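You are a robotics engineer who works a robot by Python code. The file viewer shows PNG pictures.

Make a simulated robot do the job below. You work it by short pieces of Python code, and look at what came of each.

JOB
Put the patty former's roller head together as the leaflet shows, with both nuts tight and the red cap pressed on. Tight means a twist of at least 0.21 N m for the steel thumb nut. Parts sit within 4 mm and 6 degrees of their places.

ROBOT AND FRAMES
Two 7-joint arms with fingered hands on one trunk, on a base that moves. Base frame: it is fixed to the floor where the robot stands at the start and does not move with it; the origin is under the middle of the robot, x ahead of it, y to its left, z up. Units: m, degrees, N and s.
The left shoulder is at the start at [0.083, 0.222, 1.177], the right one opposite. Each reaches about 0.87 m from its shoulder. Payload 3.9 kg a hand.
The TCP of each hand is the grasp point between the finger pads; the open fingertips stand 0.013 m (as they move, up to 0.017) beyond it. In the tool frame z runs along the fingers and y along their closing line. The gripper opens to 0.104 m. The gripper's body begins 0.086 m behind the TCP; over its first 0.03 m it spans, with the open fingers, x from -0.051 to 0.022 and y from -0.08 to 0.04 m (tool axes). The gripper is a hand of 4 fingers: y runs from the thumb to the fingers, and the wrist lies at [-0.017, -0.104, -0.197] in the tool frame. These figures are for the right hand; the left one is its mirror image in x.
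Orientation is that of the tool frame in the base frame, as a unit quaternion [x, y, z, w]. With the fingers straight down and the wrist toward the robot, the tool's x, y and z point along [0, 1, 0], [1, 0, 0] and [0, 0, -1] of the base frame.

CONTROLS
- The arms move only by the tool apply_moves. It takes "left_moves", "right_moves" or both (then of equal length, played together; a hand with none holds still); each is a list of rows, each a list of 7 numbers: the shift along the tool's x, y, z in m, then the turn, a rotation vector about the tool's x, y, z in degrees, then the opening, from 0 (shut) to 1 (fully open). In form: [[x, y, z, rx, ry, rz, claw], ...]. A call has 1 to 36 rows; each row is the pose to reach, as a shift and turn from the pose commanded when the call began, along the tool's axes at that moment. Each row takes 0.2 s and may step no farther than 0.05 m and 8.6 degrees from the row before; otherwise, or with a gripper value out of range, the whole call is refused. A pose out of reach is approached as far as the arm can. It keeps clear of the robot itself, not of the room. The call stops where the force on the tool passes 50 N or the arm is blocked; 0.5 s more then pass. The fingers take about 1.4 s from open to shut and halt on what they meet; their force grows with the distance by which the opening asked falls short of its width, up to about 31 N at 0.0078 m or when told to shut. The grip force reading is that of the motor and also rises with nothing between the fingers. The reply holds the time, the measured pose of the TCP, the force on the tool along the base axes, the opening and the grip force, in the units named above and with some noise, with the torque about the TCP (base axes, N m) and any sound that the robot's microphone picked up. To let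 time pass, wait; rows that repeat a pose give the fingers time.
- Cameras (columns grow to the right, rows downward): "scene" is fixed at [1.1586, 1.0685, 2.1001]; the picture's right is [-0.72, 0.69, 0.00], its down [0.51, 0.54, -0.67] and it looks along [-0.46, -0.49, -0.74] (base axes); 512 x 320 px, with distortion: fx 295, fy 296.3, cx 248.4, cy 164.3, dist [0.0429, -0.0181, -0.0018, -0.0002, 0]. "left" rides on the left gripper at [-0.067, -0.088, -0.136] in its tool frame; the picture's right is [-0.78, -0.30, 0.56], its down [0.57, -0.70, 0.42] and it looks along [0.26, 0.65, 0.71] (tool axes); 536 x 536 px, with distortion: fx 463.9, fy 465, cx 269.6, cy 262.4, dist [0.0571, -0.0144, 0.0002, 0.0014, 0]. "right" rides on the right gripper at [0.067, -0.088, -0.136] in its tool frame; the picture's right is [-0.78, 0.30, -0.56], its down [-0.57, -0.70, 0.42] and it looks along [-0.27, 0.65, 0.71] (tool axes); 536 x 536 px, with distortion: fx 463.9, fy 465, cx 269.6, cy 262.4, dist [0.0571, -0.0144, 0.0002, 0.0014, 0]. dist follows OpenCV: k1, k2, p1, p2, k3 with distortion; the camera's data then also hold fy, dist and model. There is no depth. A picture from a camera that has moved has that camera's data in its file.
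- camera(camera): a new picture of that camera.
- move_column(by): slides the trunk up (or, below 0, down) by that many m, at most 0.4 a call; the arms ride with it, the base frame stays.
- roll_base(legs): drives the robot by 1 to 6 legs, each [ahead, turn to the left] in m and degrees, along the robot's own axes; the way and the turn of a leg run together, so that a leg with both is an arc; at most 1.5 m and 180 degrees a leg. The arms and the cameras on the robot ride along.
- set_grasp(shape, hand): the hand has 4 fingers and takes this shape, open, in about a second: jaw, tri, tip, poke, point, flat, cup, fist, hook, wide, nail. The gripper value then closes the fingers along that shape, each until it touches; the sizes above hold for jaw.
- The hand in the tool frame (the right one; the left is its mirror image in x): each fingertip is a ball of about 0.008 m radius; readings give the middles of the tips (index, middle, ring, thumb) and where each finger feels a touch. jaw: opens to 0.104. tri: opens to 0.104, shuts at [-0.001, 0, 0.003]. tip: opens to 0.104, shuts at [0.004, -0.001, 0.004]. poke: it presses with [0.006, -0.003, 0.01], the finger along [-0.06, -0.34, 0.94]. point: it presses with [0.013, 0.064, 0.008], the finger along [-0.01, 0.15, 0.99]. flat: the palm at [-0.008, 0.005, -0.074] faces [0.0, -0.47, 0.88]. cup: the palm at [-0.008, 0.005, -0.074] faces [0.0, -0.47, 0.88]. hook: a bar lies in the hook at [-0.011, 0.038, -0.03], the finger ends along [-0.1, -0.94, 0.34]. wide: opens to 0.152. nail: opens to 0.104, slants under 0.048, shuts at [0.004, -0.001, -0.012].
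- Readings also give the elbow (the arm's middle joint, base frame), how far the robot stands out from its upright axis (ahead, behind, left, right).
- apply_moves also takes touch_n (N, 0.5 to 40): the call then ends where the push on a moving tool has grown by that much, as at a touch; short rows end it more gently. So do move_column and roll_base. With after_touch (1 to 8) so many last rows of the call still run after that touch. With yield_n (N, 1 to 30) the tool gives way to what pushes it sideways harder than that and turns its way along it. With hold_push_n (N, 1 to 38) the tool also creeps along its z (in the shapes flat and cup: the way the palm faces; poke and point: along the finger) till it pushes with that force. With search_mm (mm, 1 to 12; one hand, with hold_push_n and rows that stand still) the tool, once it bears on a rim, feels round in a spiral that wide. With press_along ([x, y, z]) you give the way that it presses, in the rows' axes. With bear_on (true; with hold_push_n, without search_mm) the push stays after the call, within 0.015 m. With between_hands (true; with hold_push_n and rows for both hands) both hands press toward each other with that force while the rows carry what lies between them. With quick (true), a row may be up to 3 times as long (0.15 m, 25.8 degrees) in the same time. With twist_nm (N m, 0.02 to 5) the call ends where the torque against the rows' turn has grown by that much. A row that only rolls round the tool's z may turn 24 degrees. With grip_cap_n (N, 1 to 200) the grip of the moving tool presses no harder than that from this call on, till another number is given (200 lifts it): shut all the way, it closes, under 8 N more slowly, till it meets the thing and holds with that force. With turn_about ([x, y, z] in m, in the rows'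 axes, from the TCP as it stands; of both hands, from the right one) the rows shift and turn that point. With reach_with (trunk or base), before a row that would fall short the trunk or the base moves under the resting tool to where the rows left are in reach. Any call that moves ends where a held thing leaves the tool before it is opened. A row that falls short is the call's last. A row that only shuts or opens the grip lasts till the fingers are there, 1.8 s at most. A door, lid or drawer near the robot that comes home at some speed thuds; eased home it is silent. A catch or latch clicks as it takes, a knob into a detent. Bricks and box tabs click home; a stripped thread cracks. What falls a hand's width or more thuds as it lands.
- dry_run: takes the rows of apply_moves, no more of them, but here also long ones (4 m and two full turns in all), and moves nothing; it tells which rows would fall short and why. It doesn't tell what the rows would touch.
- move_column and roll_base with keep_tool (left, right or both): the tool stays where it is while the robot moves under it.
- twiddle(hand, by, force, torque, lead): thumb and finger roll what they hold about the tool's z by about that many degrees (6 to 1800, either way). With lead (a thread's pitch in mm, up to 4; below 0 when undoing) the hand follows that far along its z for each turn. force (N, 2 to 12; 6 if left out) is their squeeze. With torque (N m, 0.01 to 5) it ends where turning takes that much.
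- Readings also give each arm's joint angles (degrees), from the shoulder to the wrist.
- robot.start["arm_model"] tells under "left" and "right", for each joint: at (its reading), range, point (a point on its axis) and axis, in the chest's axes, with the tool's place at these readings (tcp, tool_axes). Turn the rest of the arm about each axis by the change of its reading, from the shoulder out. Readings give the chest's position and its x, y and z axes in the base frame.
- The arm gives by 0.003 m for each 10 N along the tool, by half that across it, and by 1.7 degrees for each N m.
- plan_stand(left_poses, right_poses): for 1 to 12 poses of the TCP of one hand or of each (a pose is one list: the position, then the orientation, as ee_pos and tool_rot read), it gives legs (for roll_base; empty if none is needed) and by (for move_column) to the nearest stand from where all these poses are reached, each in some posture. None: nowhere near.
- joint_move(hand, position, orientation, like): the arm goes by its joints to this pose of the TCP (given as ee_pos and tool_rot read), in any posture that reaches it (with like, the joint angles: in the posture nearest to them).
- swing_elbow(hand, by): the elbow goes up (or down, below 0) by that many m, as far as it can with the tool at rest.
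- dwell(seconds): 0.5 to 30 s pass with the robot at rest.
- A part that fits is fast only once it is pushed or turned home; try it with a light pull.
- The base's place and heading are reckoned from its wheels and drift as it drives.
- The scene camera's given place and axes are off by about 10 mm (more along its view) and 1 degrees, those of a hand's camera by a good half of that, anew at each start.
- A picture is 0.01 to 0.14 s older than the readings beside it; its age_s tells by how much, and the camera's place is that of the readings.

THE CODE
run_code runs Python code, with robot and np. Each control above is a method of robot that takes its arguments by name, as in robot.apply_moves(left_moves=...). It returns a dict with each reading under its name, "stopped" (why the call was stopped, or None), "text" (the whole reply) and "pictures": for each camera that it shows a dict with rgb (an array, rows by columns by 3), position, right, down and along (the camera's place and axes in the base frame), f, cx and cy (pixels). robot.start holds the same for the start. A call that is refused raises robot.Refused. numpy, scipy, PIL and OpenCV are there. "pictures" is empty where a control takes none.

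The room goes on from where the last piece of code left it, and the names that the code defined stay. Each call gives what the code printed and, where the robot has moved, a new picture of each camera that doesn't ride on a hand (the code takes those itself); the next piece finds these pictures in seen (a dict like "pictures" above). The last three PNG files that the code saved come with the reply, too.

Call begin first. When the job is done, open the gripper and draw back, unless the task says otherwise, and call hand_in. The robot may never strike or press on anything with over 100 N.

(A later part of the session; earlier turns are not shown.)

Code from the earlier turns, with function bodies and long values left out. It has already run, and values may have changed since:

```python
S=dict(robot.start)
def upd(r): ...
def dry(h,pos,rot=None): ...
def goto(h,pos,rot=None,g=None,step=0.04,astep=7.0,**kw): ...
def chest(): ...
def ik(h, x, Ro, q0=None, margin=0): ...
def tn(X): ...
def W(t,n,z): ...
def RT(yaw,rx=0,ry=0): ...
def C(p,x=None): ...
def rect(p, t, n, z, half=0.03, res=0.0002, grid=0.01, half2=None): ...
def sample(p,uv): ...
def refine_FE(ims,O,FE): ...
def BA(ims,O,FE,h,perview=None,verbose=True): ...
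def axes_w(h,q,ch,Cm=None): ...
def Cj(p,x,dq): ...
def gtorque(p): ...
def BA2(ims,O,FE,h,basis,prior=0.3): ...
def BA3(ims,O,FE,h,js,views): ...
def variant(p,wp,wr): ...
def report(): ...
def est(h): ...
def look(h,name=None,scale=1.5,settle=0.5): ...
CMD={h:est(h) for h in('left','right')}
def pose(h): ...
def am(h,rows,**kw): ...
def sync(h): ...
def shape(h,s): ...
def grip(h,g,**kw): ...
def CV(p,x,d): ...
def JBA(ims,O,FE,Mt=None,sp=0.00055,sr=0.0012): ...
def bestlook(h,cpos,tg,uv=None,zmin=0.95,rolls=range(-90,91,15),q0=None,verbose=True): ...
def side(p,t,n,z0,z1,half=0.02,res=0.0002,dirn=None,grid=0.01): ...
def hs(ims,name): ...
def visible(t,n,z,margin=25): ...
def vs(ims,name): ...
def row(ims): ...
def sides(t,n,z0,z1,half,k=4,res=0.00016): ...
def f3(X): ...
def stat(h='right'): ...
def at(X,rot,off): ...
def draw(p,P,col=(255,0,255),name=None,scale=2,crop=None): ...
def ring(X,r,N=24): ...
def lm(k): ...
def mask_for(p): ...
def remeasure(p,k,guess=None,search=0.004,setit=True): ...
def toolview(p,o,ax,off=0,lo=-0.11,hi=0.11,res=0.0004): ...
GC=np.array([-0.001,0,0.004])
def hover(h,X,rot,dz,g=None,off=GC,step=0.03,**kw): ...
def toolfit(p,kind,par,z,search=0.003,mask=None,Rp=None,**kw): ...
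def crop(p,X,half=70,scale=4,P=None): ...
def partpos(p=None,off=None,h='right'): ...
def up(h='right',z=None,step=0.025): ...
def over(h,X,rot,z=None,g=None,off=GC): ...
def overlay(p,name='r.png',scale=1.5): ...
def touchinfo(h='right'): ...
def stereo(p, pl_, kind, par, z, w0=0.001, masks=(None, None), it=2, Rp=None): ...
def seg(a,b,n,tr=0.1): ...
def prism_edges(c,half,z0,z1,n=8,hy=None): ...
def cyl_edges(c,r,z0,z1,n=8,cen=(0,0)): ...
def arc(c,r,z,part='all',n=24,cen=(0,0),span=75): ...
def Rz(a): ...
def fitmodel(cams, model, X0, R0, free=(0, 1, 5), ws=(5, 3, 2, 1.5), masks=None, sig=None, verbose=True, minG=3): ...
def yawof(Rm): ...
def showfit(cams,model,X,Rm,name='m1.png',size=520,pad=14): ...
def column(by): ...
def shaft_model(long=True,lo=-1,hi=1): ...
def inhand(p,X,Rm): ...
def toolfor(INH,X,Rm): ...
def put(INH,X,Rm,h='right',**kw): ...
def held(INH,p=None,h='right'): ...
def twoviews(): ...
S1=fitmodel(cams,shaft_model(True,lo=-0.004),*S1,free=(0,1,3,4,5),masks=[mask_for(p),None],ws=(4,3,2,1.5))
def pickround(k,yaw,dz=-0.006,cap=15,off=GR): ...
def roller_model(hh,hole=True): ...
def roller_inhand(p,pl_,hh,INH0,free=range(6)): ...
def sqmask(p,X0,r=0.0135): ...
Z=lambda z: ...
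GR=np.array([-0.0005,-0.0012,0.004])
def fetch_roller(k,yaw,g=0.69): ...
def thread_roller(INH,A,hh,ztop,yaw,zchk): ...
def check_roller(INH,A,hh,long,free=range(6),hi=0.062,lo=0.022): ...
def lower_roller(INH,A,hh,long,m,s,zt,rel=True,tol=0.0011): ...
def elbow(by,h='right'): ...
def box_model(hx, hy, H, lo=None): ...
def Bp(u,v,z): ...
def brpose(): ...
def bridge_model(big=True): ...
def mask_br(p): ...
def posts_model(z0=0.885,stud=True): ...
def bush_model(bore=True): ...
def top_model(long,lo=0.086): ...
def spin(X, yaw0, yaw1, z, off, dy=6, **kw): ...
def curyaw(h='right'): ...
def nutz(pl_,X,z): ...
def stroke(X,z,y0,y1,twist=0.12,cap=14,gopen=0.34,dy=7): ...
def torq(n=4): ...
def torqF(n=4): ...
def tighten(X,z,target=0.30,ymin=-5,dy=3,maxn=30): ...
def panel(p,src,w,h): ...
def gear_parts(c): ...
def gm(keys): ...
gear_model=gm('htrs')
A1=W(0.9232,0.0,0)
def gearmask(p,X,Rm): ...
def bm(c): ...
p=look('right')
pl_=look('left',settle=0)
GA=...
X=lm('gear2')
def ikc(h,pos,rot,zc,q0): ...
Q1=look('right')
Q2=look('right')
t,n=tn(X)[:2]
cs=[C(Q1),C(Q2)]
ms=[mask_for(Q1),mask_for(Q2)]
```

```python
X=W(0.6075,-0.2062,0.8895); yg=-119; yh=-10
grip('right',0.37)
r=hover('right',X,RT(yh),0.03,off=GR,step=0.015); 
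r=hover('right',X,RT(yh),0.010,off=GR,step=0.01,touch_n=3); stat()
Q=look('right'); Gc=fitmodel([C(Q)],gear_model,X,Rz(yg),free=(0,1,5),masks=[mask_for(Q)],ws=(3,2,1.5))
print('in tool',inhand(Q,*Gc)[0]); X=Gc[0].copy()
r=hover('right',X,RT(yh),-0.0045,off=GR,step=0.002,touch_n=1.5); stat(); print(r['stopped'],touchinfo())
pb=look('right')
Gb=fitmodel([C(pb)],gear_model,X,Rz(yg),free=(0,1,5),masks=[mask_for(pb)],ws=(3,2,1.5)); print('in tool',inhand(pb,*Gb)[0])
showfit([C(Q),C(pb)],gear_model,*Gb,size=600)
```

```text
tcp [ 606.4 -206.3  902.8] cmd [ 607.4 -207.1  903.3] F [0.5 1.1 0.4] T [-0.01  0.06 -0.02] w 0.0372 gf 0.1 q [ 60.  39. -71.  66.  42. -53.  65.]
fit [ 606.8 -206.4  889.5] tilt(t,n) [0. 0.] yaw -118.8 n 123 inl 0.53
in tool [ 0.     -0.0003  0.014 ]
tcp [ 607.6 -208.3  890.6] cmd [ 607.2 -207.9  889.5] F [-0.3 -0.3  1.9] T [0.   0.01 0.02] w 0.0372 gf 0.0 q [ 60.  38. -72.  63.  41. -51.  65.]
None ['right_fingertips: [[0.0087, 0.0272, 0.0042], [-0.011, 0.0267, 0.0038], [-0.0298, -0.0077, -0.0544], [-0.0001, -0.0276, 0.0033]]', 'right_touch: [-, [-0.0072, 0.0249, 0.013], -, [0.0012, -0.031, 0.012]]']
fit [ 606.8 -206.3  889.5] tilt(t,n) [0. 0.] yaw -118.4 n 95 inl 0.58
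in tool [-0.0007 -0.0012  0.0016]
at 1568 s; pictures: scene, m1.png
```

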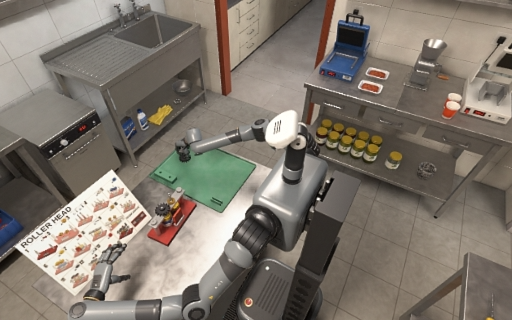

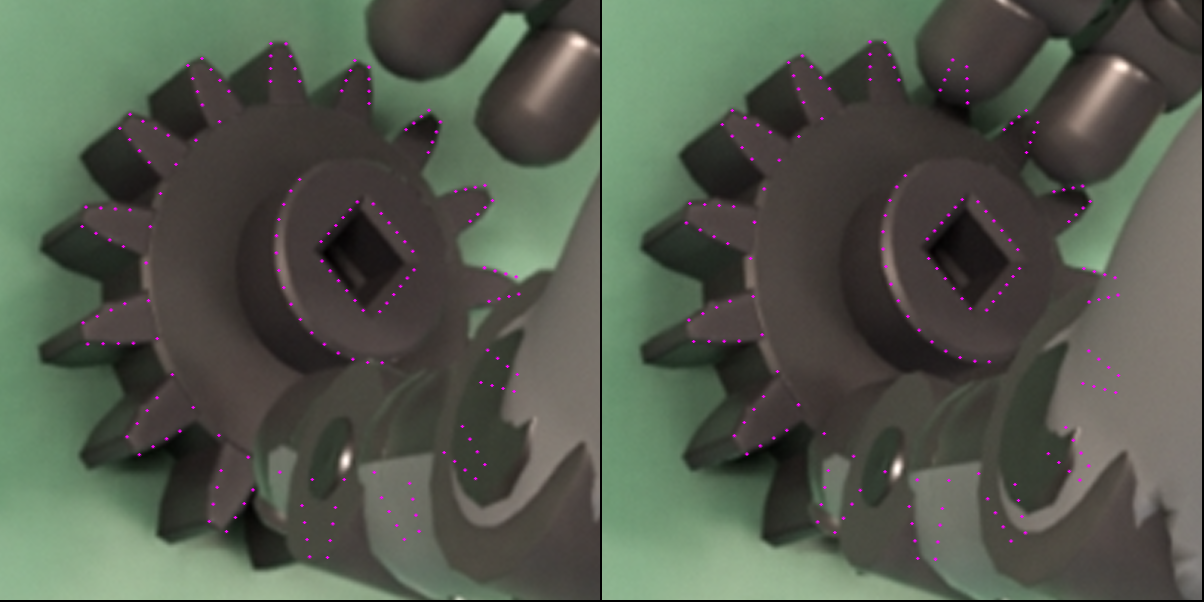

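```python
goto('right',CMD['right'][0]+[0,0,0.002],step=0.002); stat(); print(touchinfo())
pb=look('right')
Gb=fitmodel([C(pb)],gear_model,X,Rz(yg),free=(0,1,5),masks=[mask_for(pb)],ws=(3,2,1.5)); print('in tool',inhand(pb,*Gb)[0])
grip('right',0.0,grip_cap_n=15); upd(robot.dwell(seconds=1)); stat(); print(touchinfo())
goto('right',CMD['right'][0]+[0,0,0.03],step=0.008); stat()
p=look('right')
IN=inhand(pb,*Gb); Xh,Rh=held(IN,p)
Gh=fitmodel([C(p)],gear_model,Xh,Rh,free=(0,1,5),masks=[mask_for(p)],ws=(4,3,2,1.5)); print(inhand(p,*Gh)[0])
INH=inhand(p,*Gh)
hs([showfit([C(pb)],gear_model,*Gb,size=600,name=None)[0],showfit([C(p)],gear_model,*Gh,size=600,name=None)[0]],'a.png')
```

```text
tcp [ 607.5 -206.3  890.4] cmd [ 607.3 -207.4  891.2] F [-0.1 -0.1  0. ] T [ 0.02  0.01 -0.04] w 0.0393 gf 0.1 q [ 60.  38. -72.  64.  41. -52.  65.]
['right_fingertips: [[0.0087, 0.0272, 0.0042], [-0.011, 0.0267, 0.0038], [-0.0298, -0.0077, -0.0544], [-0.0001, -0.0276, 0.0033]]']
fit [ 607.1 -206.8  889.5] tilt(t,n) [0. 0.] yaw -118.8 n 99 inl 0.56
in tool [ 0.0001 -0.0003  0.002 ]
tcp [ 607.3 -207.   891.3] cmd [ 607.3 -207.3  891.2] F [-0.9  0.2 -0.8] T [ 0.01 -0.06 -0.03] w 0.0197 gf 14.7 q [ 60.  38. -72.  64.  41. -52.  65.]
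['right_fingertips: [[0.0082, 0.0166, 0.0027], [-0.0114, 0.0149, 0.0042], [-0.03, -0.005, -0.0637], [-0.0001, -0.0184, 0.0019]]', 'right_touch: [[0.0057, 0.0128, 0.003], [-0.0078, 0.01, 0.0039], -, [-0.0005, -0.0119, 0.0036]]']
tcp [ 606.4 -206.6  921.4] cmd [ 607.  -207.1  921.3] F [ 0.3  0.  -1. ] T [ 0.01 -0.   -0.02] w 0.0197 gf 15.3 q [ 62.  41. -72.  68.  44. -54.  65.]
fit [ 606.1 -208.6  919.9] tilt(t,n) [-0.1 -0.1] yaw -118.7 n 88 inl 0.5
[-0.0001  0.0014  0.002 ]
at 1576 s; pictures: scene, a.png
```

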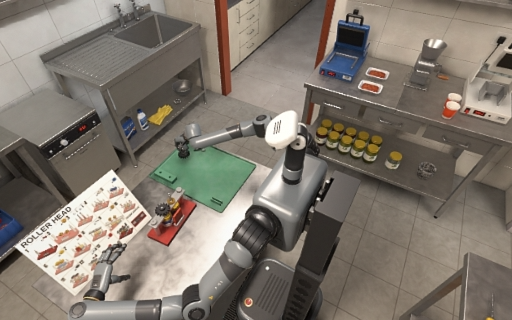

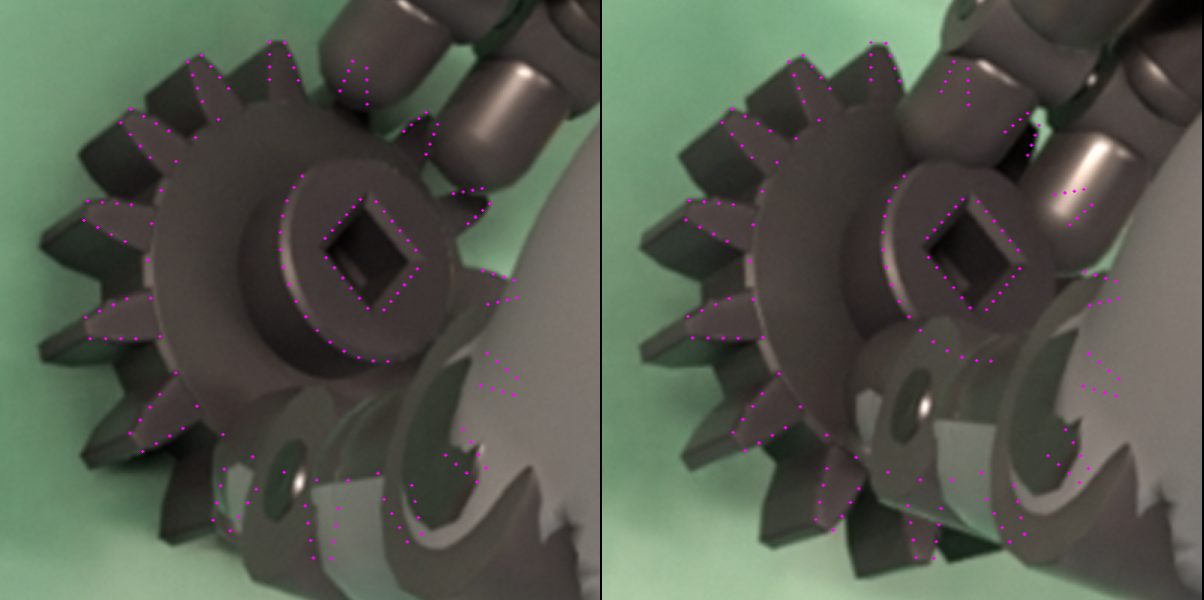

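```python
goto('right',W(0.64,-0.15,0.98),RT(0),step=0.02); 
goto('right',W(0.76,-0.05,1.10),RT(15),step=0.025); stat()
Rg=Rz(-84.3)
put(INH,np.r_[A1[:2],1.10],Rg,step=0.025); stat()
put(INH,np.r_[A1[:2],1.076],Rg,step=0.01); stat()
p,pl_=twoviews()
Xh,Rh=held(INH,p)
Gs=fitmodel([C(p),C(pl_)],gear_model,Xh,Rh,free=(0,1,2,5),masks=[mask_for(p),None],ws=(3,2,1.5)); print(f3(Xh),inhand(p,*Gs)[0])
GA2=fitmodel([C(p)],gear_model,np.r_[GA[0][:2],1.012],GA[1],free=(0,1,5),masks=[gearmask(p,*Gs)],ws=(3,2,1.5))
hs([p['rgb'],pl_['rgb']],'b.png')
hs([side(C(pl_),.9232,.0,0.98,1.09,half=0.045,res=0.00015),showfit([C(p)],gear_model,*Gs,size=700,pad=30,name=None)[0]],'a.png')
```

```text
tcp [ 760.6  -50.3 1099.8] cmd [ 760.2  -50.1 1099.9] F [ 0.4  0.8 -1. ] T [-0.02  0.01  0.01] w 0.0197 gf 14.9 q [ 70.  53. -63. 114.  53. -75.  63.]
tcp [ 922.6   -1.  1101.5] cmd [ 922.7    0.6 1101.9] F [-1.   0.1 -0.8] T [-0.03 -0.02 -0.02] w 0.0191 gf 10.0 q [ 80.  31. -69. 105.  51. -78.  68.]
tcp [ 923.2    0.3 1077.9] cmd [ 922.8    1.  1078. ] F [-0.7 -0.2 -0.2] T [-0.01 -0.03 -0.01] w 0.0191 gf 10.3 q [ 78.  30. -71. 105.  49. -76.  68.]
fit [ 923.2   -0.1 1076.3] tilt(t,n) [0.2 0. ] yaw -85.3 n 263 inl 0.56
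[ 923.4   -0.8 1076. ] [-0.      0.0006  0.0018]
fit [ 981.     5.8 1012. ] tilt(t,n) [0. 0.] yaw -81.5 n 172 inl 0.62
at 1585 s; pictures: scene, b.png, a.png
```

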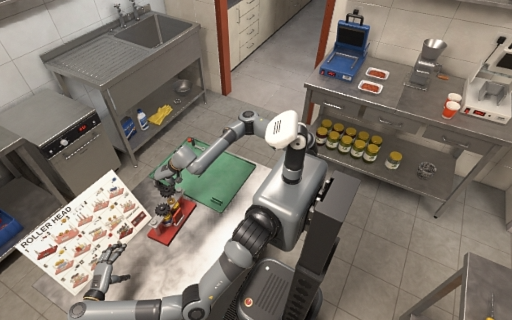

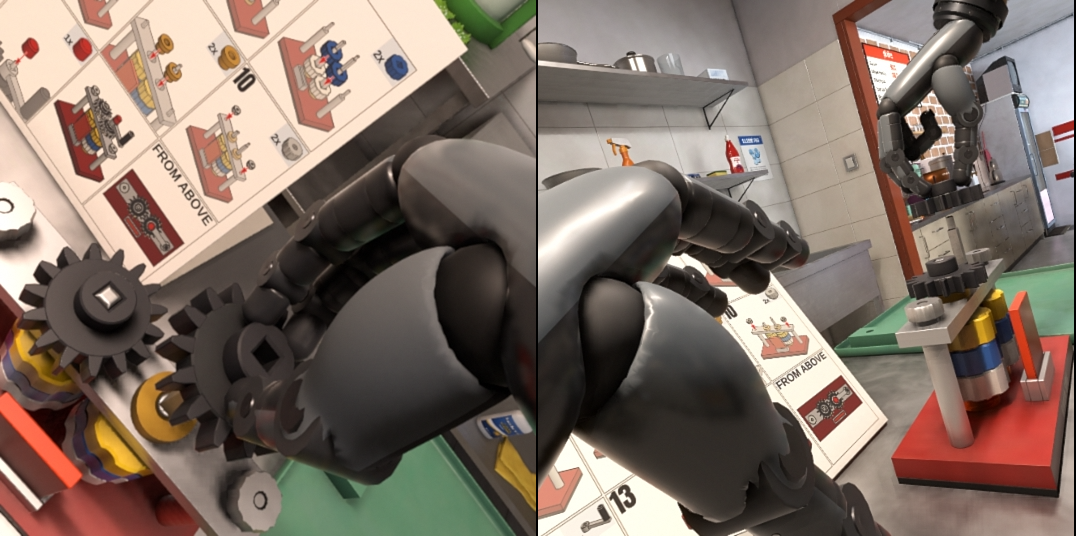

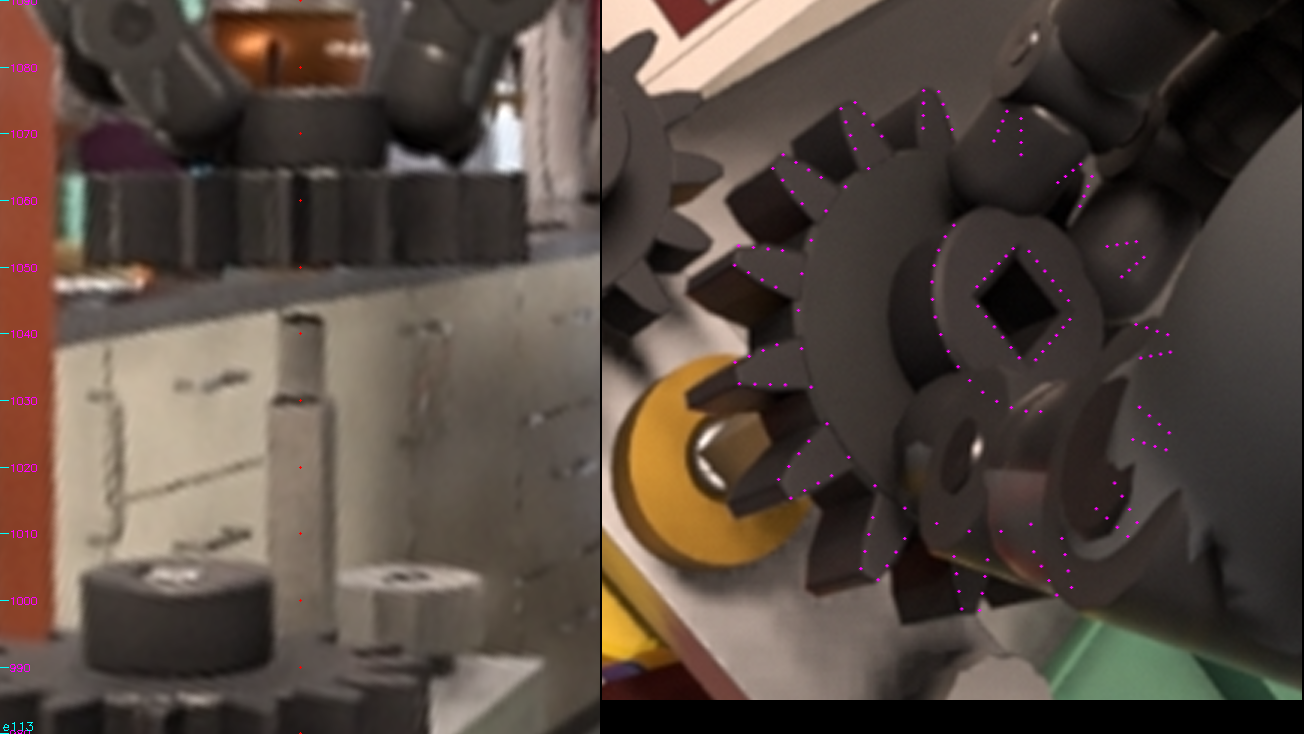

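```python
INH=inhand(p,*Gs)
tg=W(0.9230,-0.0005,1.046)
r=put(INH,W(0.9230,-0.0005,1.062),Rz(-84.0),step=0.003,touch_n=2); stat(); print(r['stopped'],f3(held(INH)[0]))
if not r['stopped']:
    r=put(INH,tg,Rz(-84.0),step=0.0015,touch_n=2); stat(); print(r['stopped'],f3(held(INH)[0]))
p,pl_=twoviews()
Gs=fitmodel([C(p)],gear_model,*held(INH,p),free=(0,1,5),masks=[mask_for(p)],ws=(3,2,1.5)); print(inhand(p,*Gs)[0])
hs([side(C(pl_),.9232,.0,0.98,1.07,half=0.045,res=0.00015),crop(p,held(INH,p)[0],half=130,scale=2.5)],'a.png')
```

```text
tcp [ 923.    -0.3 1063.1] cmd [ 922.8   -0.  1063.6] F [-0.1 -0.5 -0.6] T [ 0.02  0.   -0.04] w 0.0191 gf 11.1 q [ 76.  30. -72. 105.  48. -75.  68.]
None [ 923.2   -0.9 1061.4]
tcp [ 922.7   -0.3 1047.5] cmd [ 922.7   -0.  1047.7] F [0.4 0.7 0.2] T [ 0.02 -0.01  0.02] w 0.0182 gf 10.7 q [ 75.  30. -73. 104.  46. -74.  68.]
None [ 922.9   -0.8 1045.7]
fit [ 923.1   -0.5 1046.2] tilt(t,n) [ 0.2 -0. ] yaw -84.8 n 93 inl 0.52
[0.0002 0.0001 0.0018]
at 1592 s; pictures: scene, a.png
```

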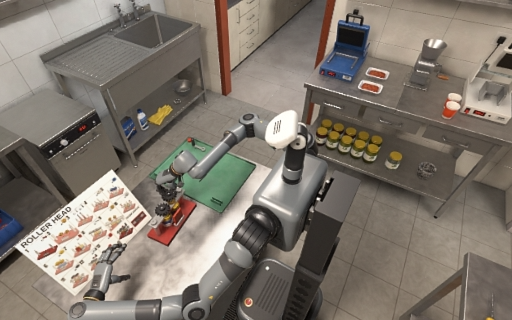

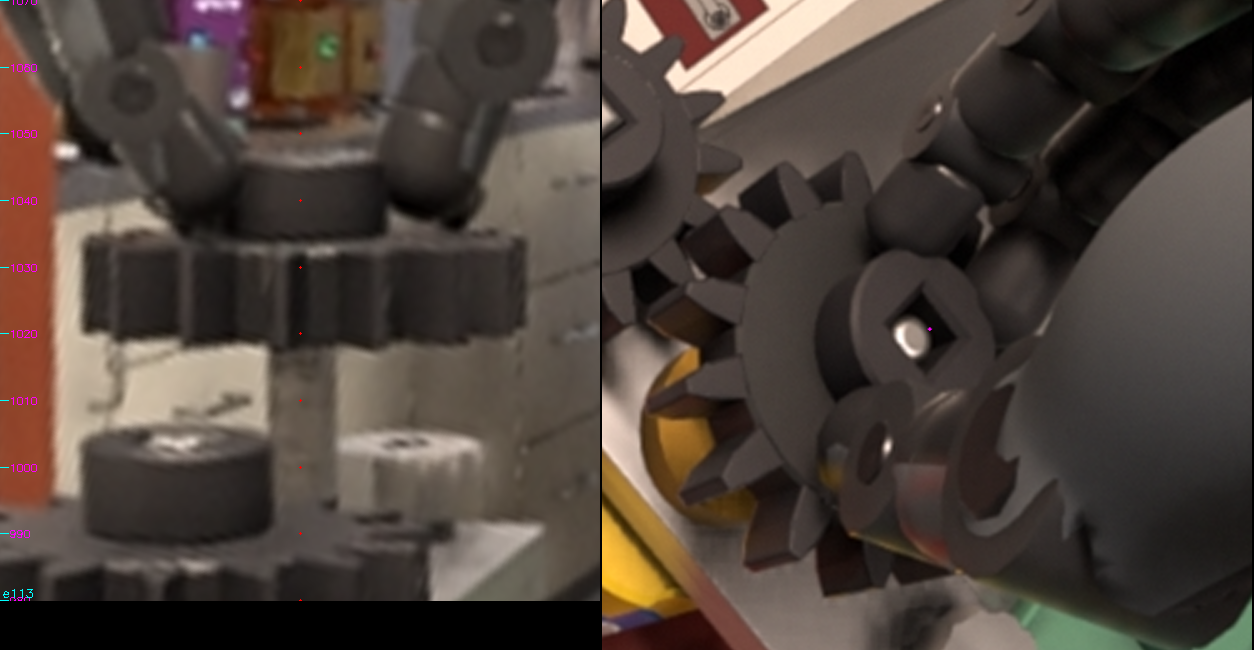

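```python
r=put(INH,W(0.9230,-0.0005,1.029),Rz(-84.4),step=0.002,touch_n=2.5); stat(); print(r['stopped'],f3(held(INH)[0]))
p,pl_=twoviews()
Gs=fitmodel([C(p)],gear_model,*held(INH,p),free=(0,1,5),masks=[mask_for(p)],ws=(3,2,1.5)); print(inhand(p,*Gs)[0])
GA2=fitmodel([C(p)],gear_model,np.r_[GA[0][:2],1.012],GA[1],free=(0,1,5),masks=[gearmask(p,*Gs)],ws=(3,2,1.5))
hs([side(C(pl_),.9232,.0,0.98,1.07,half=0.045,res=0.00015),rect(C(p),0.9525,0.003,1.002,half=0.05,half2=0.04,res=0.00014,grid=0)],'a.png')
```

```text
tcp [ 922.8   -0.3 1031.4] cmd [ 922.8   -0.  1031. ] F [-2.2 -0.5 -0.2] T [0.02 0.04 0.02] w 0.0178 gf 12.4 q [ 73.  30. -74. 104.  44. -72.  68.]
None [ 923.1   -0.8 1029.7]
fit [ 923.2    0.4 1028.2] tilt(t,n) [-0.1  0.1] yaw -82.9 n 89 inl 0.47
[0.0001 0.0005 0.0018]
fit [ 981.2    6.8 1012. ] tilt(t,n) [0. 0.] yaw -81.5 n 150 inl 0.64
at 1596 s; pictures: scene, a.png
```

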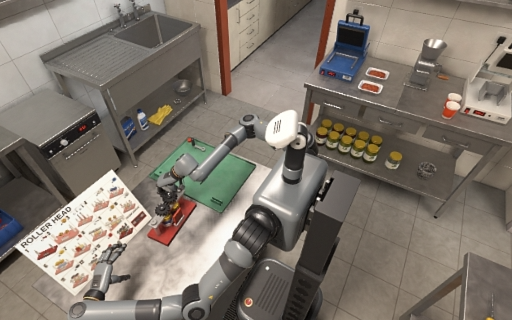

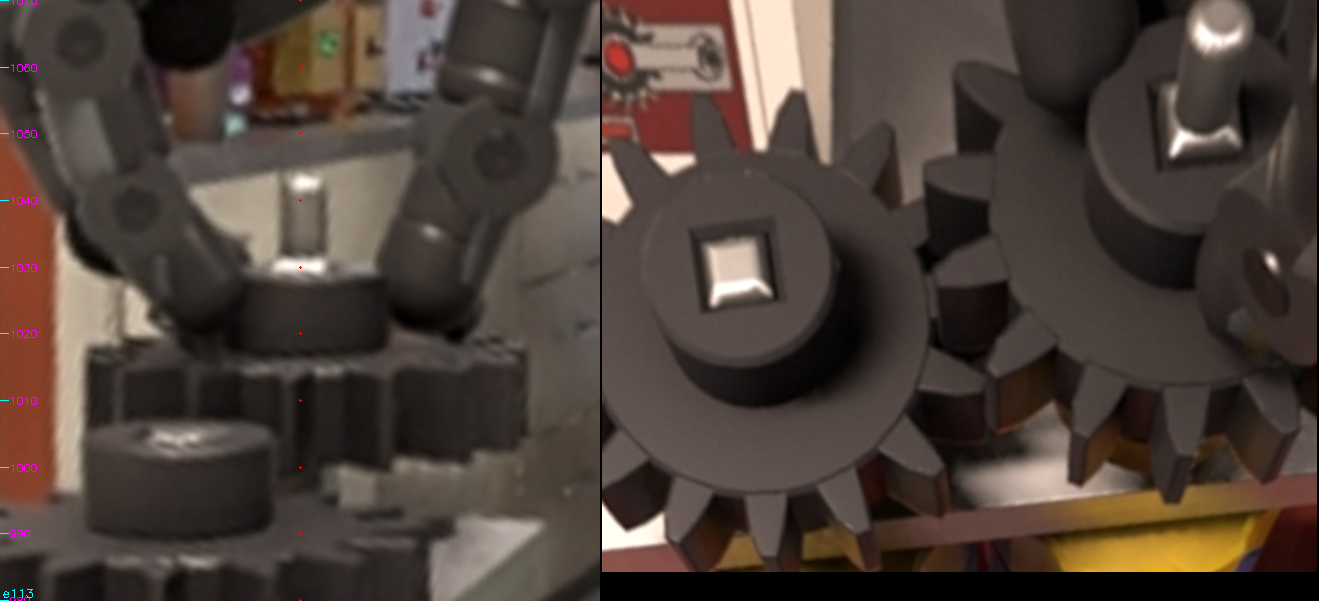

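```python
r=put(INH,W(0.9228,-0.0004,1.0275),Rz(-85.8),step=0.002,touch_n=2.5); stat()
r=put(INH,W(0.9228,-0.0004,1.011),Rz(-85.8),step=0.0015,touch_n=2.5); stat(); print(r['stopped'],f3(held(INH)[0]),touchinfo())
p,pl_=twoviews()
hs([side(C(pl_),.9232,.0,0.98,1.07,half=0.045,res=0.00015),rect(C(p),0.9525,0.003,1.000,half=0.05,half2=0.04,res=0.00014,grid=0)],'a.png')
```

```text
tcp [ 922.7    1.2 1029.8] cmd [ 922.6    0.5 1029.4] F [-2.4  0.3  0.4] T [-0.01  0.04  0.  ] w 0.0183 gf 13.8 q [ 74.  30. -75. 104.  43. -73.  70.]
STOP: stopped in row 12 (right hand): the force on the tool changed by as much as was asked; the commanded pose now lies on the row's line, as far along as the tool got
tcp [ 922.5    0.7 1013.3] cmd [ 922.5    0.7 1013.3] F [-1.  -0.3  0.7] T [-0.04 -0.02  0.02] w 0.0177 gf 15.2 q [ 72.  29. -76. 103.  41. -72.  71.]
stopped in row 12 (right hand): the force on the tool changed by as much as was asked; the commanded pose now lies on the row's line, as far along as the tool got [ 922.7    0.1 1011.6] ['right_fingertips: [[0.0085, 0.0172, 0.0033], [-0.0114, 0.0149, 0.0042], [-0.0296, -0.0038, -0.0648], [-0.0002, -0.0182, 0.0027]]', 'right_touch: [[0.0062, 0.0124, 0.0041], [-0.0085, 0.011, 0.0036], -, [-0.0001, -0.0117, 0.0027]]']
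at 1603 s; pictures: scene, a.png
```

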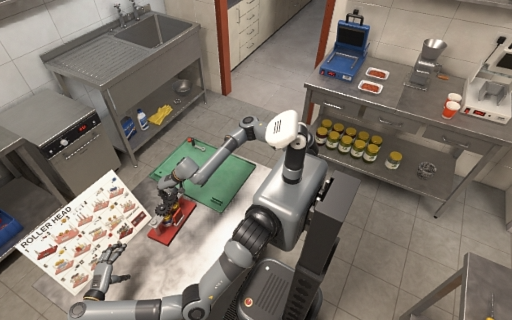

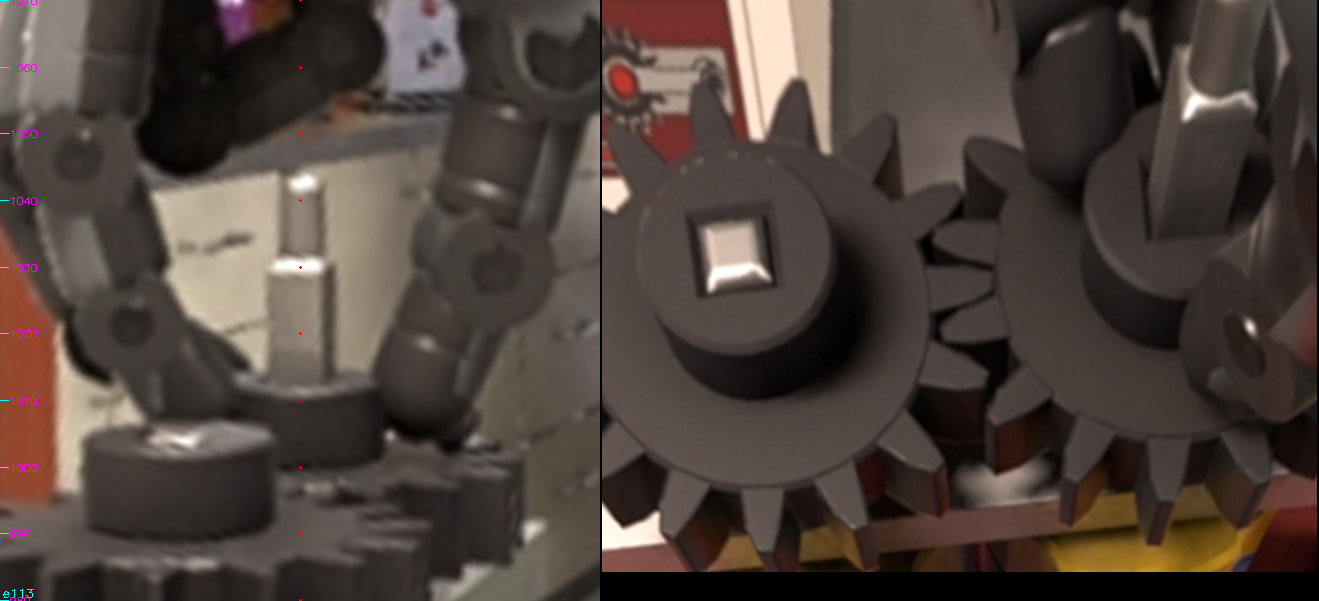

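```python
grip('right',0.36); stat()
up('right',1.075,step=0.01); p=look('right')
up('right',1.10,step=0.02); goto('right',W(0.90,-0.02,1.10),RT(10),step=0.03); Q1=look('right'); pl_=look('left',settle=0)
cs=[C(p),C(Q1)]; ms=[mask_for(p),mask_for(Q1)]
GA=fitmodel(cs,gm('htr'),W(0.9812,0.006,1.012),Rz(-81.5),free=(0,1,2,5),masks=ms,ws=(3,2,1.5))
GB=fitmodel(cs,gm('htr'),W(0.923,0.0,1.012),Rz(-85),free=(0,1,2,5),masks=ms,ws=(3,2,1.5))
S1n=fitmodel(cs+[C(pl_)],shaft_model(True,lo=0.118),S1[0],S1[1],free=(0,1,5),masks=ms+[None],ws=(3,2,1.5))
hs([side(C(pl_),.9232,.0,0.97,1.06,half=0.045,res=0.00015),rect(C(Q1),0.9525,0.003,1.000,half=0.07,half2=0.042,res=0.00014,grid=0)],'a.png')
X=lm('crank')
for zc in(1.26,1.22,1.18):
    print(zc,[(yw,)+tuple(map(float,np.round([a[1]*1000,a[2]],1))) for yw in(-70,-50,-30,-10,10,30,50,70,90) for a in[ikc('right',at(X,RT(yw),GC),RT(yw),zc,[50,30,-60,70,20,-60,60])]])
for zc in(1.33,1.26,1.22):
    print(zc,[(yw,)+tuple(map(float,np.round([a[1]*1000,a[2]],1))) for yw in(-30,0,30,60,80,100,120,140) for a in[ikc('right',at(np.r_[A1[:2],1.04],RT(yw),GC),RT(yw),zc,[70,30,-70,100,50,-70,40])]])
```

```text
tcp [ 922.6    0.3 1013. ] cmd [ 922.5    0.6 1013.2] F [0.9 0.  0.5] T [ 0.    0.01 -0.02] w 0.0374 gf 0.1 q [ 72.  29. -76. 103.  41. -72.  71.]
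fit [ 981.2    5.6 1009.7] tilt(t,n) [0. 0.] yaw -81.7 n 213 inl 0.44
fit [ 922.7   -1.  1009.9] tilt(t,n) [0. 0.] yaw -84.7 n 283 inl 0.46
fit [923.1   0.4 894.8] tilt(t,n) [-0.  -0.2] yaw 5.7 n 68 inl 0.46
1.26 [(-70, 0.8, 26.1), (-50, 0.4, 35.7), (-30, 0.2, 46.7), (-10, 0.1, 56.4), (10, 0.1, 58.5), (30, 0.1, 64.7), (50, 0.1, 54.4), (70, 2465.8, 18.7), (90, 25188.5, 18.6)]
1.22 [(-70, 1.0, 21.4), (-50, 0.1, 31.7), (-30, 0.3, 41.8), (-10, 0.2, 51.0), (10, 0.1, 51.3), (30, 0.1, 53.3), (50, 0.1, 52.2), (70, 0.8, 34.7), (90, 18332.9, 18.6)]
1.18 [(-70, 2.3, 18.1), (-50, 0.7, 28.7), (-30, 0.4, 37.2), (-10, 0.2, 46.0), (10, 0.2, 49.1), (30, 0.2, 50.7), (50, 0.2, 50.0), (70, 0.4, 42.6), (90, 13009.3, 18.6)]
1.33 [(-30, 1.0, 10.5), (0, 0.6, 26.2), (30, 0.1, 44.2), (60, 0.1, 46.4), (80, 0.1, 52.2), (100, 0.1, 49.4), (120, 0.2, 42.4), (140, 0.8, 27.2)]
1.26 [(-30, 30.4, 13.7), (0, 0.8, 17.8), (30, 0.1, 40.2), (60, 0.1, 43.1), (80, 0.1, 49.7), (100, 0.1, 50.7), (120, 0.3, 42.4), (140, 0.4, 25.3)]
1.22 [(-30, 5.1, 26.0), (0, 0.6, 15.8), (30, 0.3, 36.8), (60, 0.1, 42.2), (80, 0.1, 49.2), (100, 0.2, 48.7), (120, 0.4, 39.3), (140, 0.6, 22.4)]
at 1611 s; pictures: scene, a.png
```

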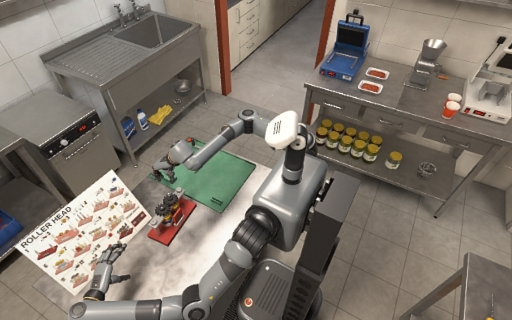

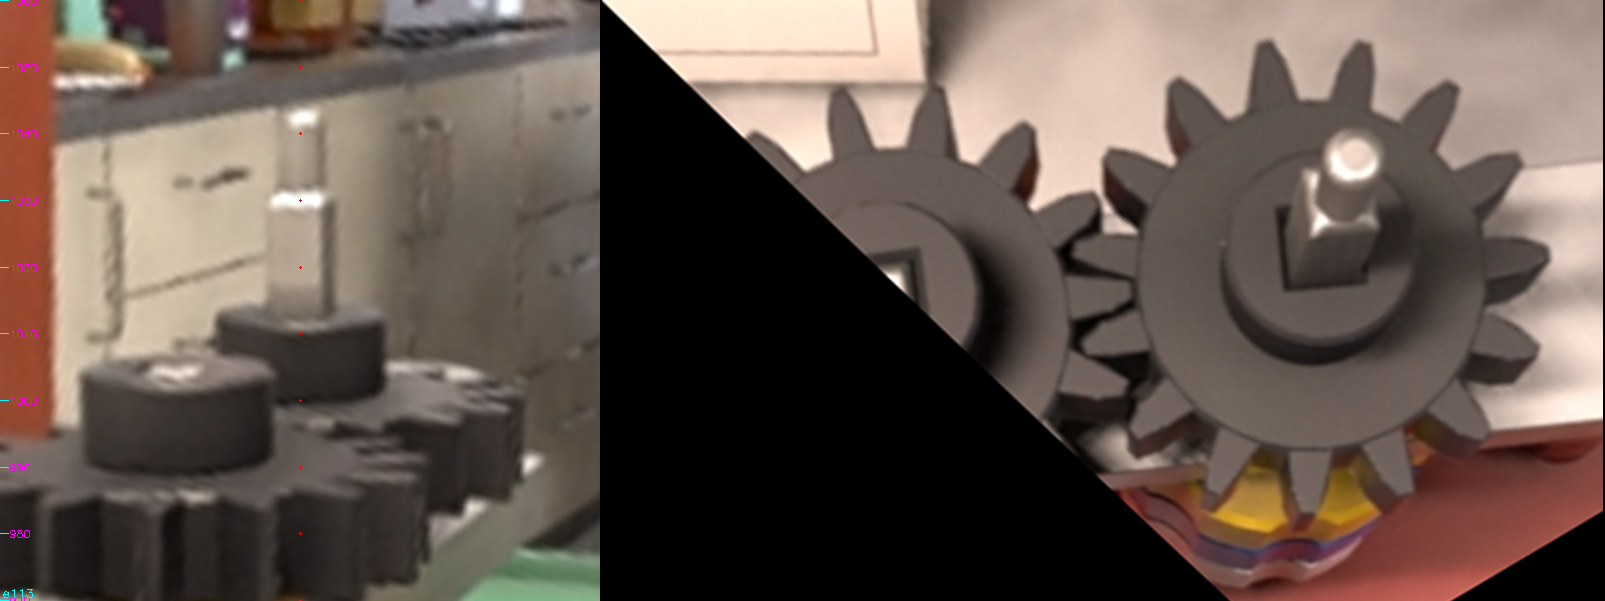

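```python
goto('right',W(0.70,-0.10,1.07),RT(20),step=0.035)
column(1.19-S['chest position'][2]); stat(); stat('left')
print([ (k,v) for k,v in S.items() if 'stand' in k])
goto('right',W(0.51,-0.19,1.02),RT(20),step=0.03); stat()
goto('right',W(0.50,-0.20,0.975),RT(-10),step=0.02); Q1=look('right'); stat()
goto('right',W(0.495,-0.19,0.975),RT(30),step=0.02); Q2=look('right'); stat()
goto('right',W(0.49,-0.17,0.975),RT(62),step=0.02); Q3=look('right'); stat()
hs([Q1['rgb'],Q2['rgb'],Q3['rgb']],'a.png')
row_=[rect(C(q),0.50,-0.21,0.881,half=0.05,half2=0.09,res=0.00022,grid=0.01) for q in(Q1,Q2,Q3)]
hs(row_,'b.png')
```

```text
chest [0.604, 0.7502, 1.1933] elbows [1230.7  401.6 1019. ] [ 394.   225.6 1203.2]
tcp [ 700.5 -100.4 1071.2] cmd [ 700.5 -100.4 1071.2] F [-0.7  1.1 -0.2] T [-0.02  0.01 -0.03] w 0.0382 gf 0.1 q [ 72.  59. -60. 105.  65. -69.  45.]
tcp [1237.    62.7 1023.5] cmd [1237.    62.7 1023.5] F [0.1 0.1 0.5] T [ 0.01 -0.    0.02] w 0.096 gf 0.0 q [  14.   46.   35.   74.  119. -102.  -48.]
[('stands out', [0.716, 0.242, 0.7, 0.47])]
tcp [ 509.9 -189.6 1019. ] cmd [ 510.  -189.9 1019.7] F [-0.6 -0.8  0.1] T [0.   0.01 0.01] w 0.0382 gf 0.0 q [ 66.  62. -56.  77.  79. -58.  10.]
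tcp [ 499.8 -200.3  974.7] cmd [ 500.2 -200.2  974.8] F [ 0.2 -1.   0.5] T [-0.01 -0.02  0.  ] w 0.0382 gf 0.0 q [ 65.  59. -63.  79.  56. -60.  51.]
tcp [ 495.8 -190.3  975.9] cmd [ 495.3 -190.   975.1] F [ 0.1  1.  -0.1] T [ 0.02 -0.02 -0.01] w 0.0382 gf 0.1 q [ 65.  60. -57.  70.  89. -54.  -9.]
tcp [ 490.  -170.2  975.1] cmd [ 489.8 -169.8  975. ] F [-0.7 -0.1  0. ] T [-0.02  0.01 -0.04] w 0.0382 gf 0.2 q [ 68.  52. -49.  51. 104. -74. -55.]
at 1626 s; pictures: scene, a.png, b.png
```

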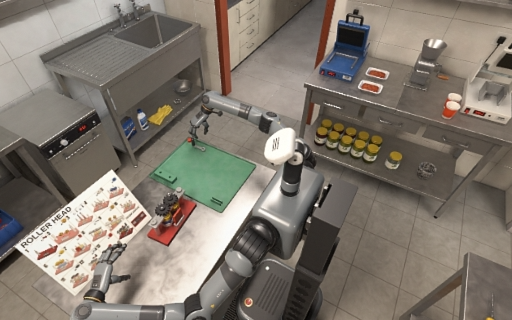

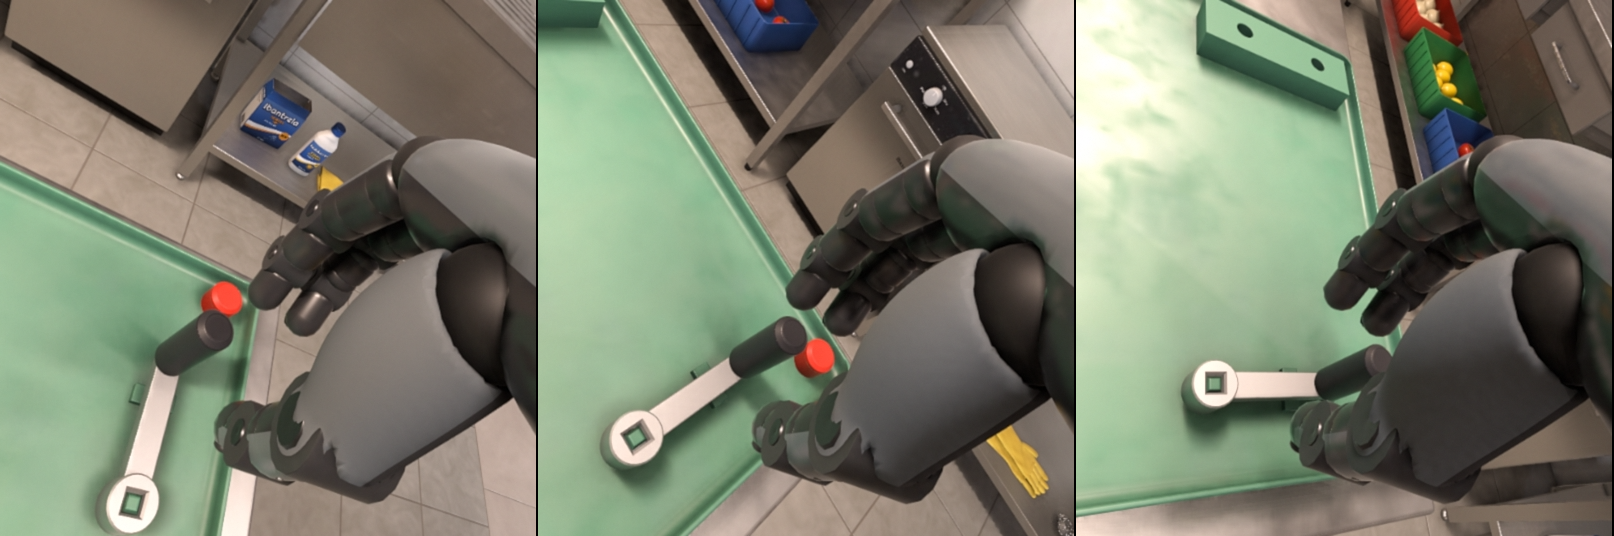

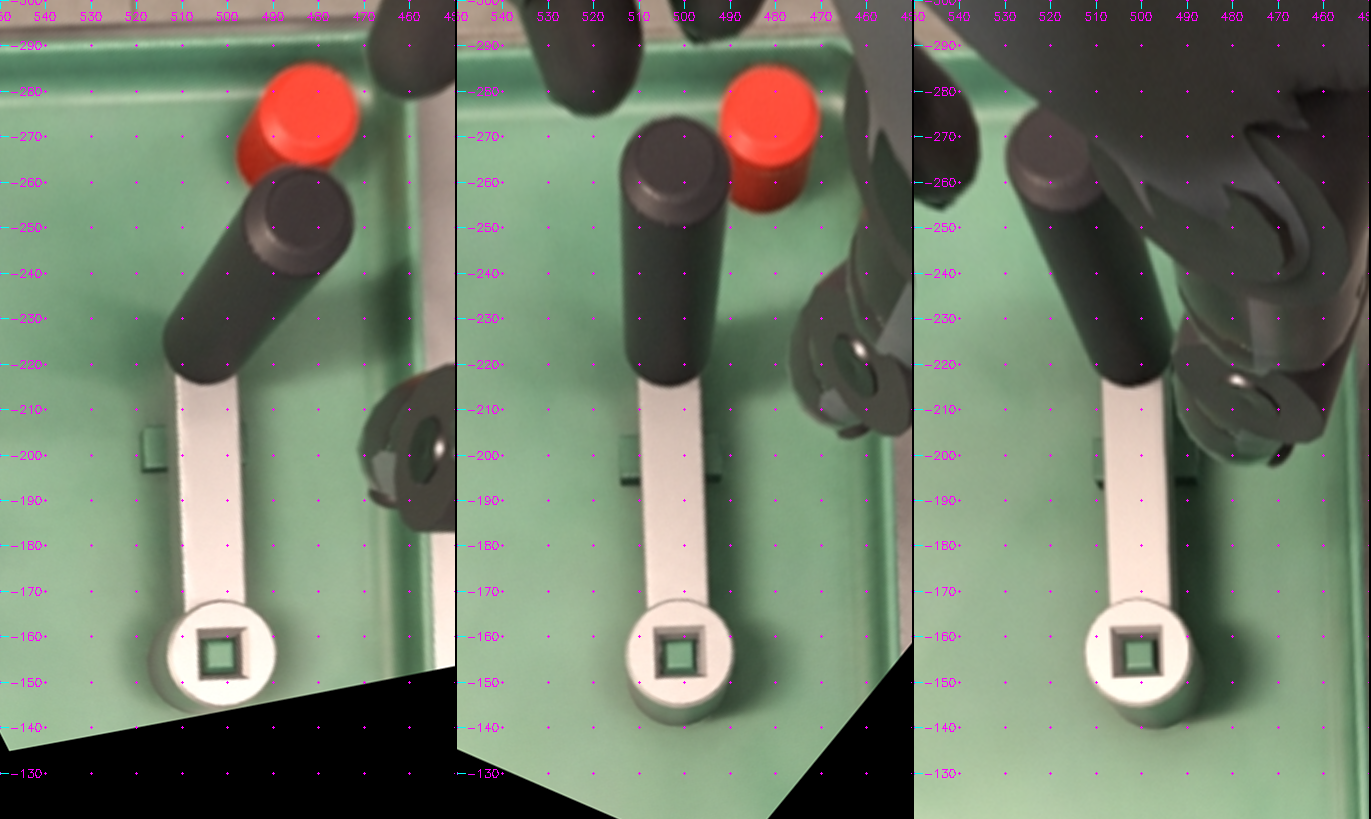

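```python
KD=dict(hub=0.0119,ch=0.0057,za=-0.004,wa=0.007,L=0.07,rk=0.009,zk=0.046)
def crank_parts(c):
    h=KD['ch']; d={}
    d['h']=[arc(c,KD['hub'],0.0,'all',n=32)]
    d['s']=[seg([*a,0],[*b,0],5,0.15) for a,b in(((-h,-h),(h,-h)),((h,-h),(h,h)),((h,h),(-h,h)),((-h,h),(-h,-h)))]
    d['a']=[seg([s*KD['wa'],-0.015,KD['za']],[s*KD['wa'],-0.058,KD['za']],14,0.02) for s in(-1,1)]
    d['k']=cyl_edges(c,KD['rk'],KD['za'],KD['zk'],12,cen=(0,-KD['L']))+[arc(c,KD['rk'],KD['za'],'near',n=16,cen=(0,-KD['L']),span=60),arc(c,KD['rk']-0.0003,KD['zk']-0.0005,'far',n=16,cen=(0,-KD['L']),span=60)]
    return d
def km(keys):
    def m(c):
        d=crank_parts(c); E=sum([d[k] for k in keys],[]); return np.vstack([e[0] for e in E]),np.vstack([e[1] for e in E])
    return m
cs=[C(Q1),C(Q2),C(Q3)]; ms=[mask_for(q) for q in(Q1,Q2,Q3)]
X=W(0.5012,-0.1563,0.881)
K0=fitmodel(cs,km('hs'),X,Rz(2.3),free=(0,1,2,5),masks=ms,ws=(3,2,1.5))
Ka=fitmodel(cs,km('a'),K0[0],Rz(2.3),free=(0,2,5),masks=ms,ws=(3,2,1.5))
Kk=fitmodel(cs,km('k'),K0[0],Ka[1],free=(0,1,2),masks=ms,ws=(5,3,2,1.5))
K=fitmodel(cs,km('hsak'),K0[0],Ka[1],free=(0,1,2,5),masks=ms,ws=(3,2,1.5))
showfit(cs,km('hsak'),*K,size=520)
q0=S['right_joint angles']
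for zc in(1.19,1.15):
  for yw in(85,92,98):
    print(zc,yw,[(ry,)+tuple(map(float,np.round([a[1]*1000,a[2]],1))) for ry in(-12,-8,-4,0,4,8) for a in[ikc('right',at(X,RT(yw,0,ry),GC),RT(yw,0,ry),zc,q0)]])
a=ikc('right',at(X,RT(92,0,8),GC),RT(92,0,8),1.19,q0); print(a[0]); print([j['range'] for j in robot.start['arm_model']['right']['joints']] if 'joints' in robot.start['arm_model']['right'] else robot.start['arm_model']['right'])
```

```text
fit [ 501.2 -156.6  880.6] tilt(t,n) [0. 0.] yaw 5.5 n 154 inl 0.47
fit [ 500.9 -156.6  880.2] tilt(t,n) [0. 0.] yaw 2.1 n 84 inl 0.83
fit [ 501.  -155.6  882.3] tilt(t,n) [0. 0.] yaw 2.1 n 105 inl 0.4
fit [ 501.  -156.4  880.8] tilt(t,n) [0. 0.] yaw 2.3 n 341 inl 0.48
1.19 85 [(-12, 0.4, 45.2), (-8, 0.0, 39.6), (-4, 22.6, 22.1), (0, 8915.5, 18.6), (4, 18098.9, 18.6), (8, 27347.7, 18.6)]
1.19 92 [(-12, 0.8, 38.1), (-8, 8.6, 25.7), (-4, 7865.3, 18.6), (0, 16702.5, 18.6), (4, 25657.0, 18.6), (8, 34708.4, 18.6)]
1.19 98 [(-12, 4.4, 29.5), (-8, 6149.6, 18.6), (-4, 14520.1, 18.6), (0, 23059.9, 18.6), (4, 31744.6, 18.6), (8, 40552.7, 18.6)]
1.15 85 [(-12, 0.3, 42.0), (-8, 0.4, 37.5), (-4, 1.0, 31.9), (0, 4698.7, 18.6), (4, 13926.0, 18.6), (8, 23201.5, 18.6)]
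1.15 92 [(-12, 0.4, 36.2), (-8, 1.1, 31.3), (-4, 3661.9, 18.6), (0, 12574.1, 18.6), (4, 21584.7, 18.6), (8, 30674.6, 18.6)]
1.15 98 [(-12, 1.1, 31.0), (-8, 1914.8, 18.7), (-4, 10389.8, 18.6), (0, 19013.0, 18.6), (4, 27761.8, 18.6), (8, 36615.9, 18.6)]
[ 70.5951  32.6777 -36.5236  20.6295  91.1121 -90.4499 -91.3647]
{'at': [65.13, 42.2, -22.01, 110.0, 50.47, -114.38, 49.88], 'range': [[-66.0, 170.0], [-23.0, 147.0], [-147.0, 147.0], [2.0, 144.0], [-164.0, 164.0], [-115.0, 115.0], [-172.0, 172.0]], 'point': [[0.0698, -0.1536, 0.0001], [0.0884, -0.2196, 0.0114], [0.1597, -0.2644, -0.0093], [0.3421, -0.3524, -0.0386], [0.3945, -0.2853, 0.0357], [0.4831, -0.1635, 0.2223], [0.5163, -0.1635, 0.1783]], 'axis': [[-0.0001, -0.9554, 0.2955], [-0.4204, -0.2681, -0.8668], [0.8222, -0.5165, -0.2391], [-0.1981, -0.6535, 0.7306], [0.2202, 0.6967, 0.6828], [0.6106, -0.6443, 0.4605], [0.602, -0.0002, -0.7985]], 'slides': [False, False, False, False, False, False, False], 'tcp': [0.5876, -0.1467, 0.0257], 'tool_axes': [[0.0, 1.0, -0.0003], [1.0, 0.0, 0.0002], [0.0002, -0.0003, -1.0]]}
at 1626 s; pictures: m1.png
```

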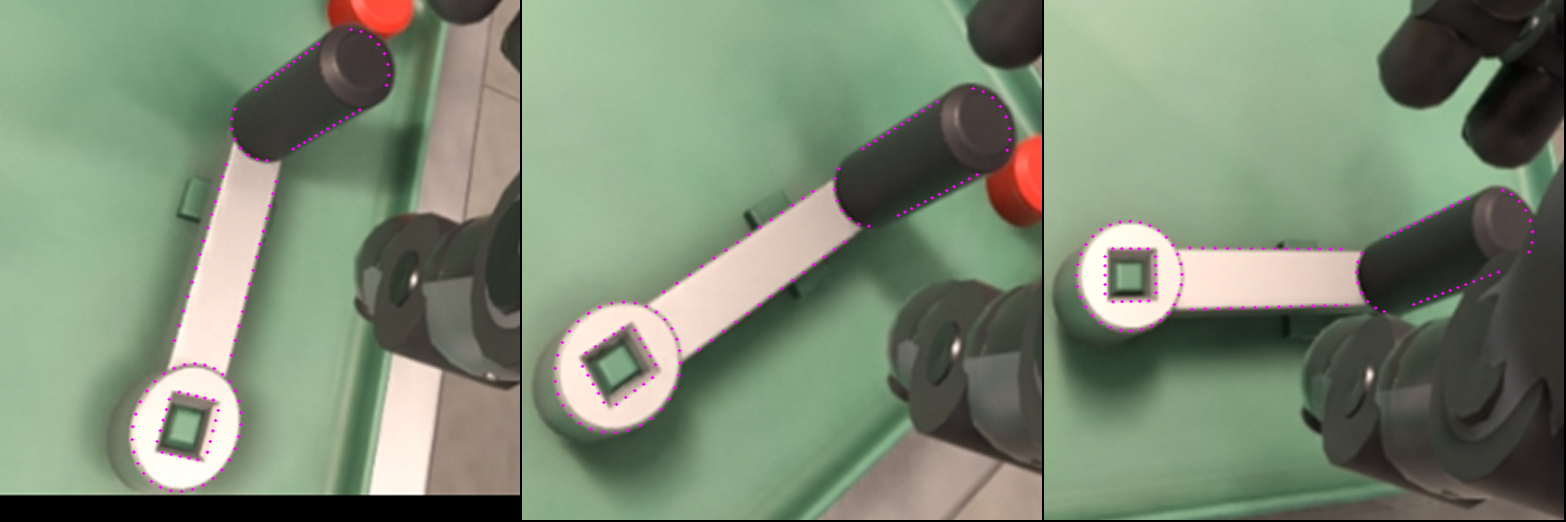

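```python
for zc in(1.33,1.28):
    print(zc,[(yw,)+tuple(map(float,np.round([a[1]*1000,a[2]],1))) for yw in(0,5,12) for zz in (1.03,1.09) for a in[ikc('right',at(np.r_[A1[:2],zz],RT(yw,0,-11),GC),RT(yw,0,-11),zc,[70,30,-70,100,50,-70,40])]])
XK=K[0].copy(); rotK=RT(93,0,-11)
grip('right',0.33)
goto('right',W(0.50,-0.14,0.985),RT(75,0,-8),step=0.02); stat()
print(dry('right',at(XK+[0,0,0.06],rotK,GR),rotK)); print(dry('right',at(XK+[0,0,-0.005],rotK,GR),rotK))
```

```text
1.33 [(0, 0.7, 21.6), (0, 0.8, 17.0), (5, 0.7, 24.0), (5, 0.7, 20.0), (12, 0.6, 27.7), (12, 0.2, 20.2)]
1.28 [(0, 0.8, 16.3), (0, 0.8, 15.3), (5, 0.7, 19.3), (5, 0.8, 16.1), (12, 0.8, 21.1), (12, 0.7, 17.5)]
tcp [ 499.1 -139.7  984.8] cmd [ 499.7 -139.9  985. ] F [0.  0.  0.1] T [0.01 0.01 0.  ] w 0.0347 gf 0.1 q [ 60.  60. -46.  69. 106. -72. -62.]
every row is in reach
right fingertips at the last pose, as now bent (base frame): [[0.545, 0.007, 0.939], [0.553, -0.011, 0.943], [0.525, -0.029, 1.003], [0.501, -0.017, 0.941]]
every row is in reach
right fingertips at the last pose, as now bent (base frame): [[0.545, 0.007, 0.874], [0.553, -0.011, 0.877], [0.525, -0.029, 0.938], [0.501, -0.017, 0.876]]
at 1630 s; pictures: scene
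```

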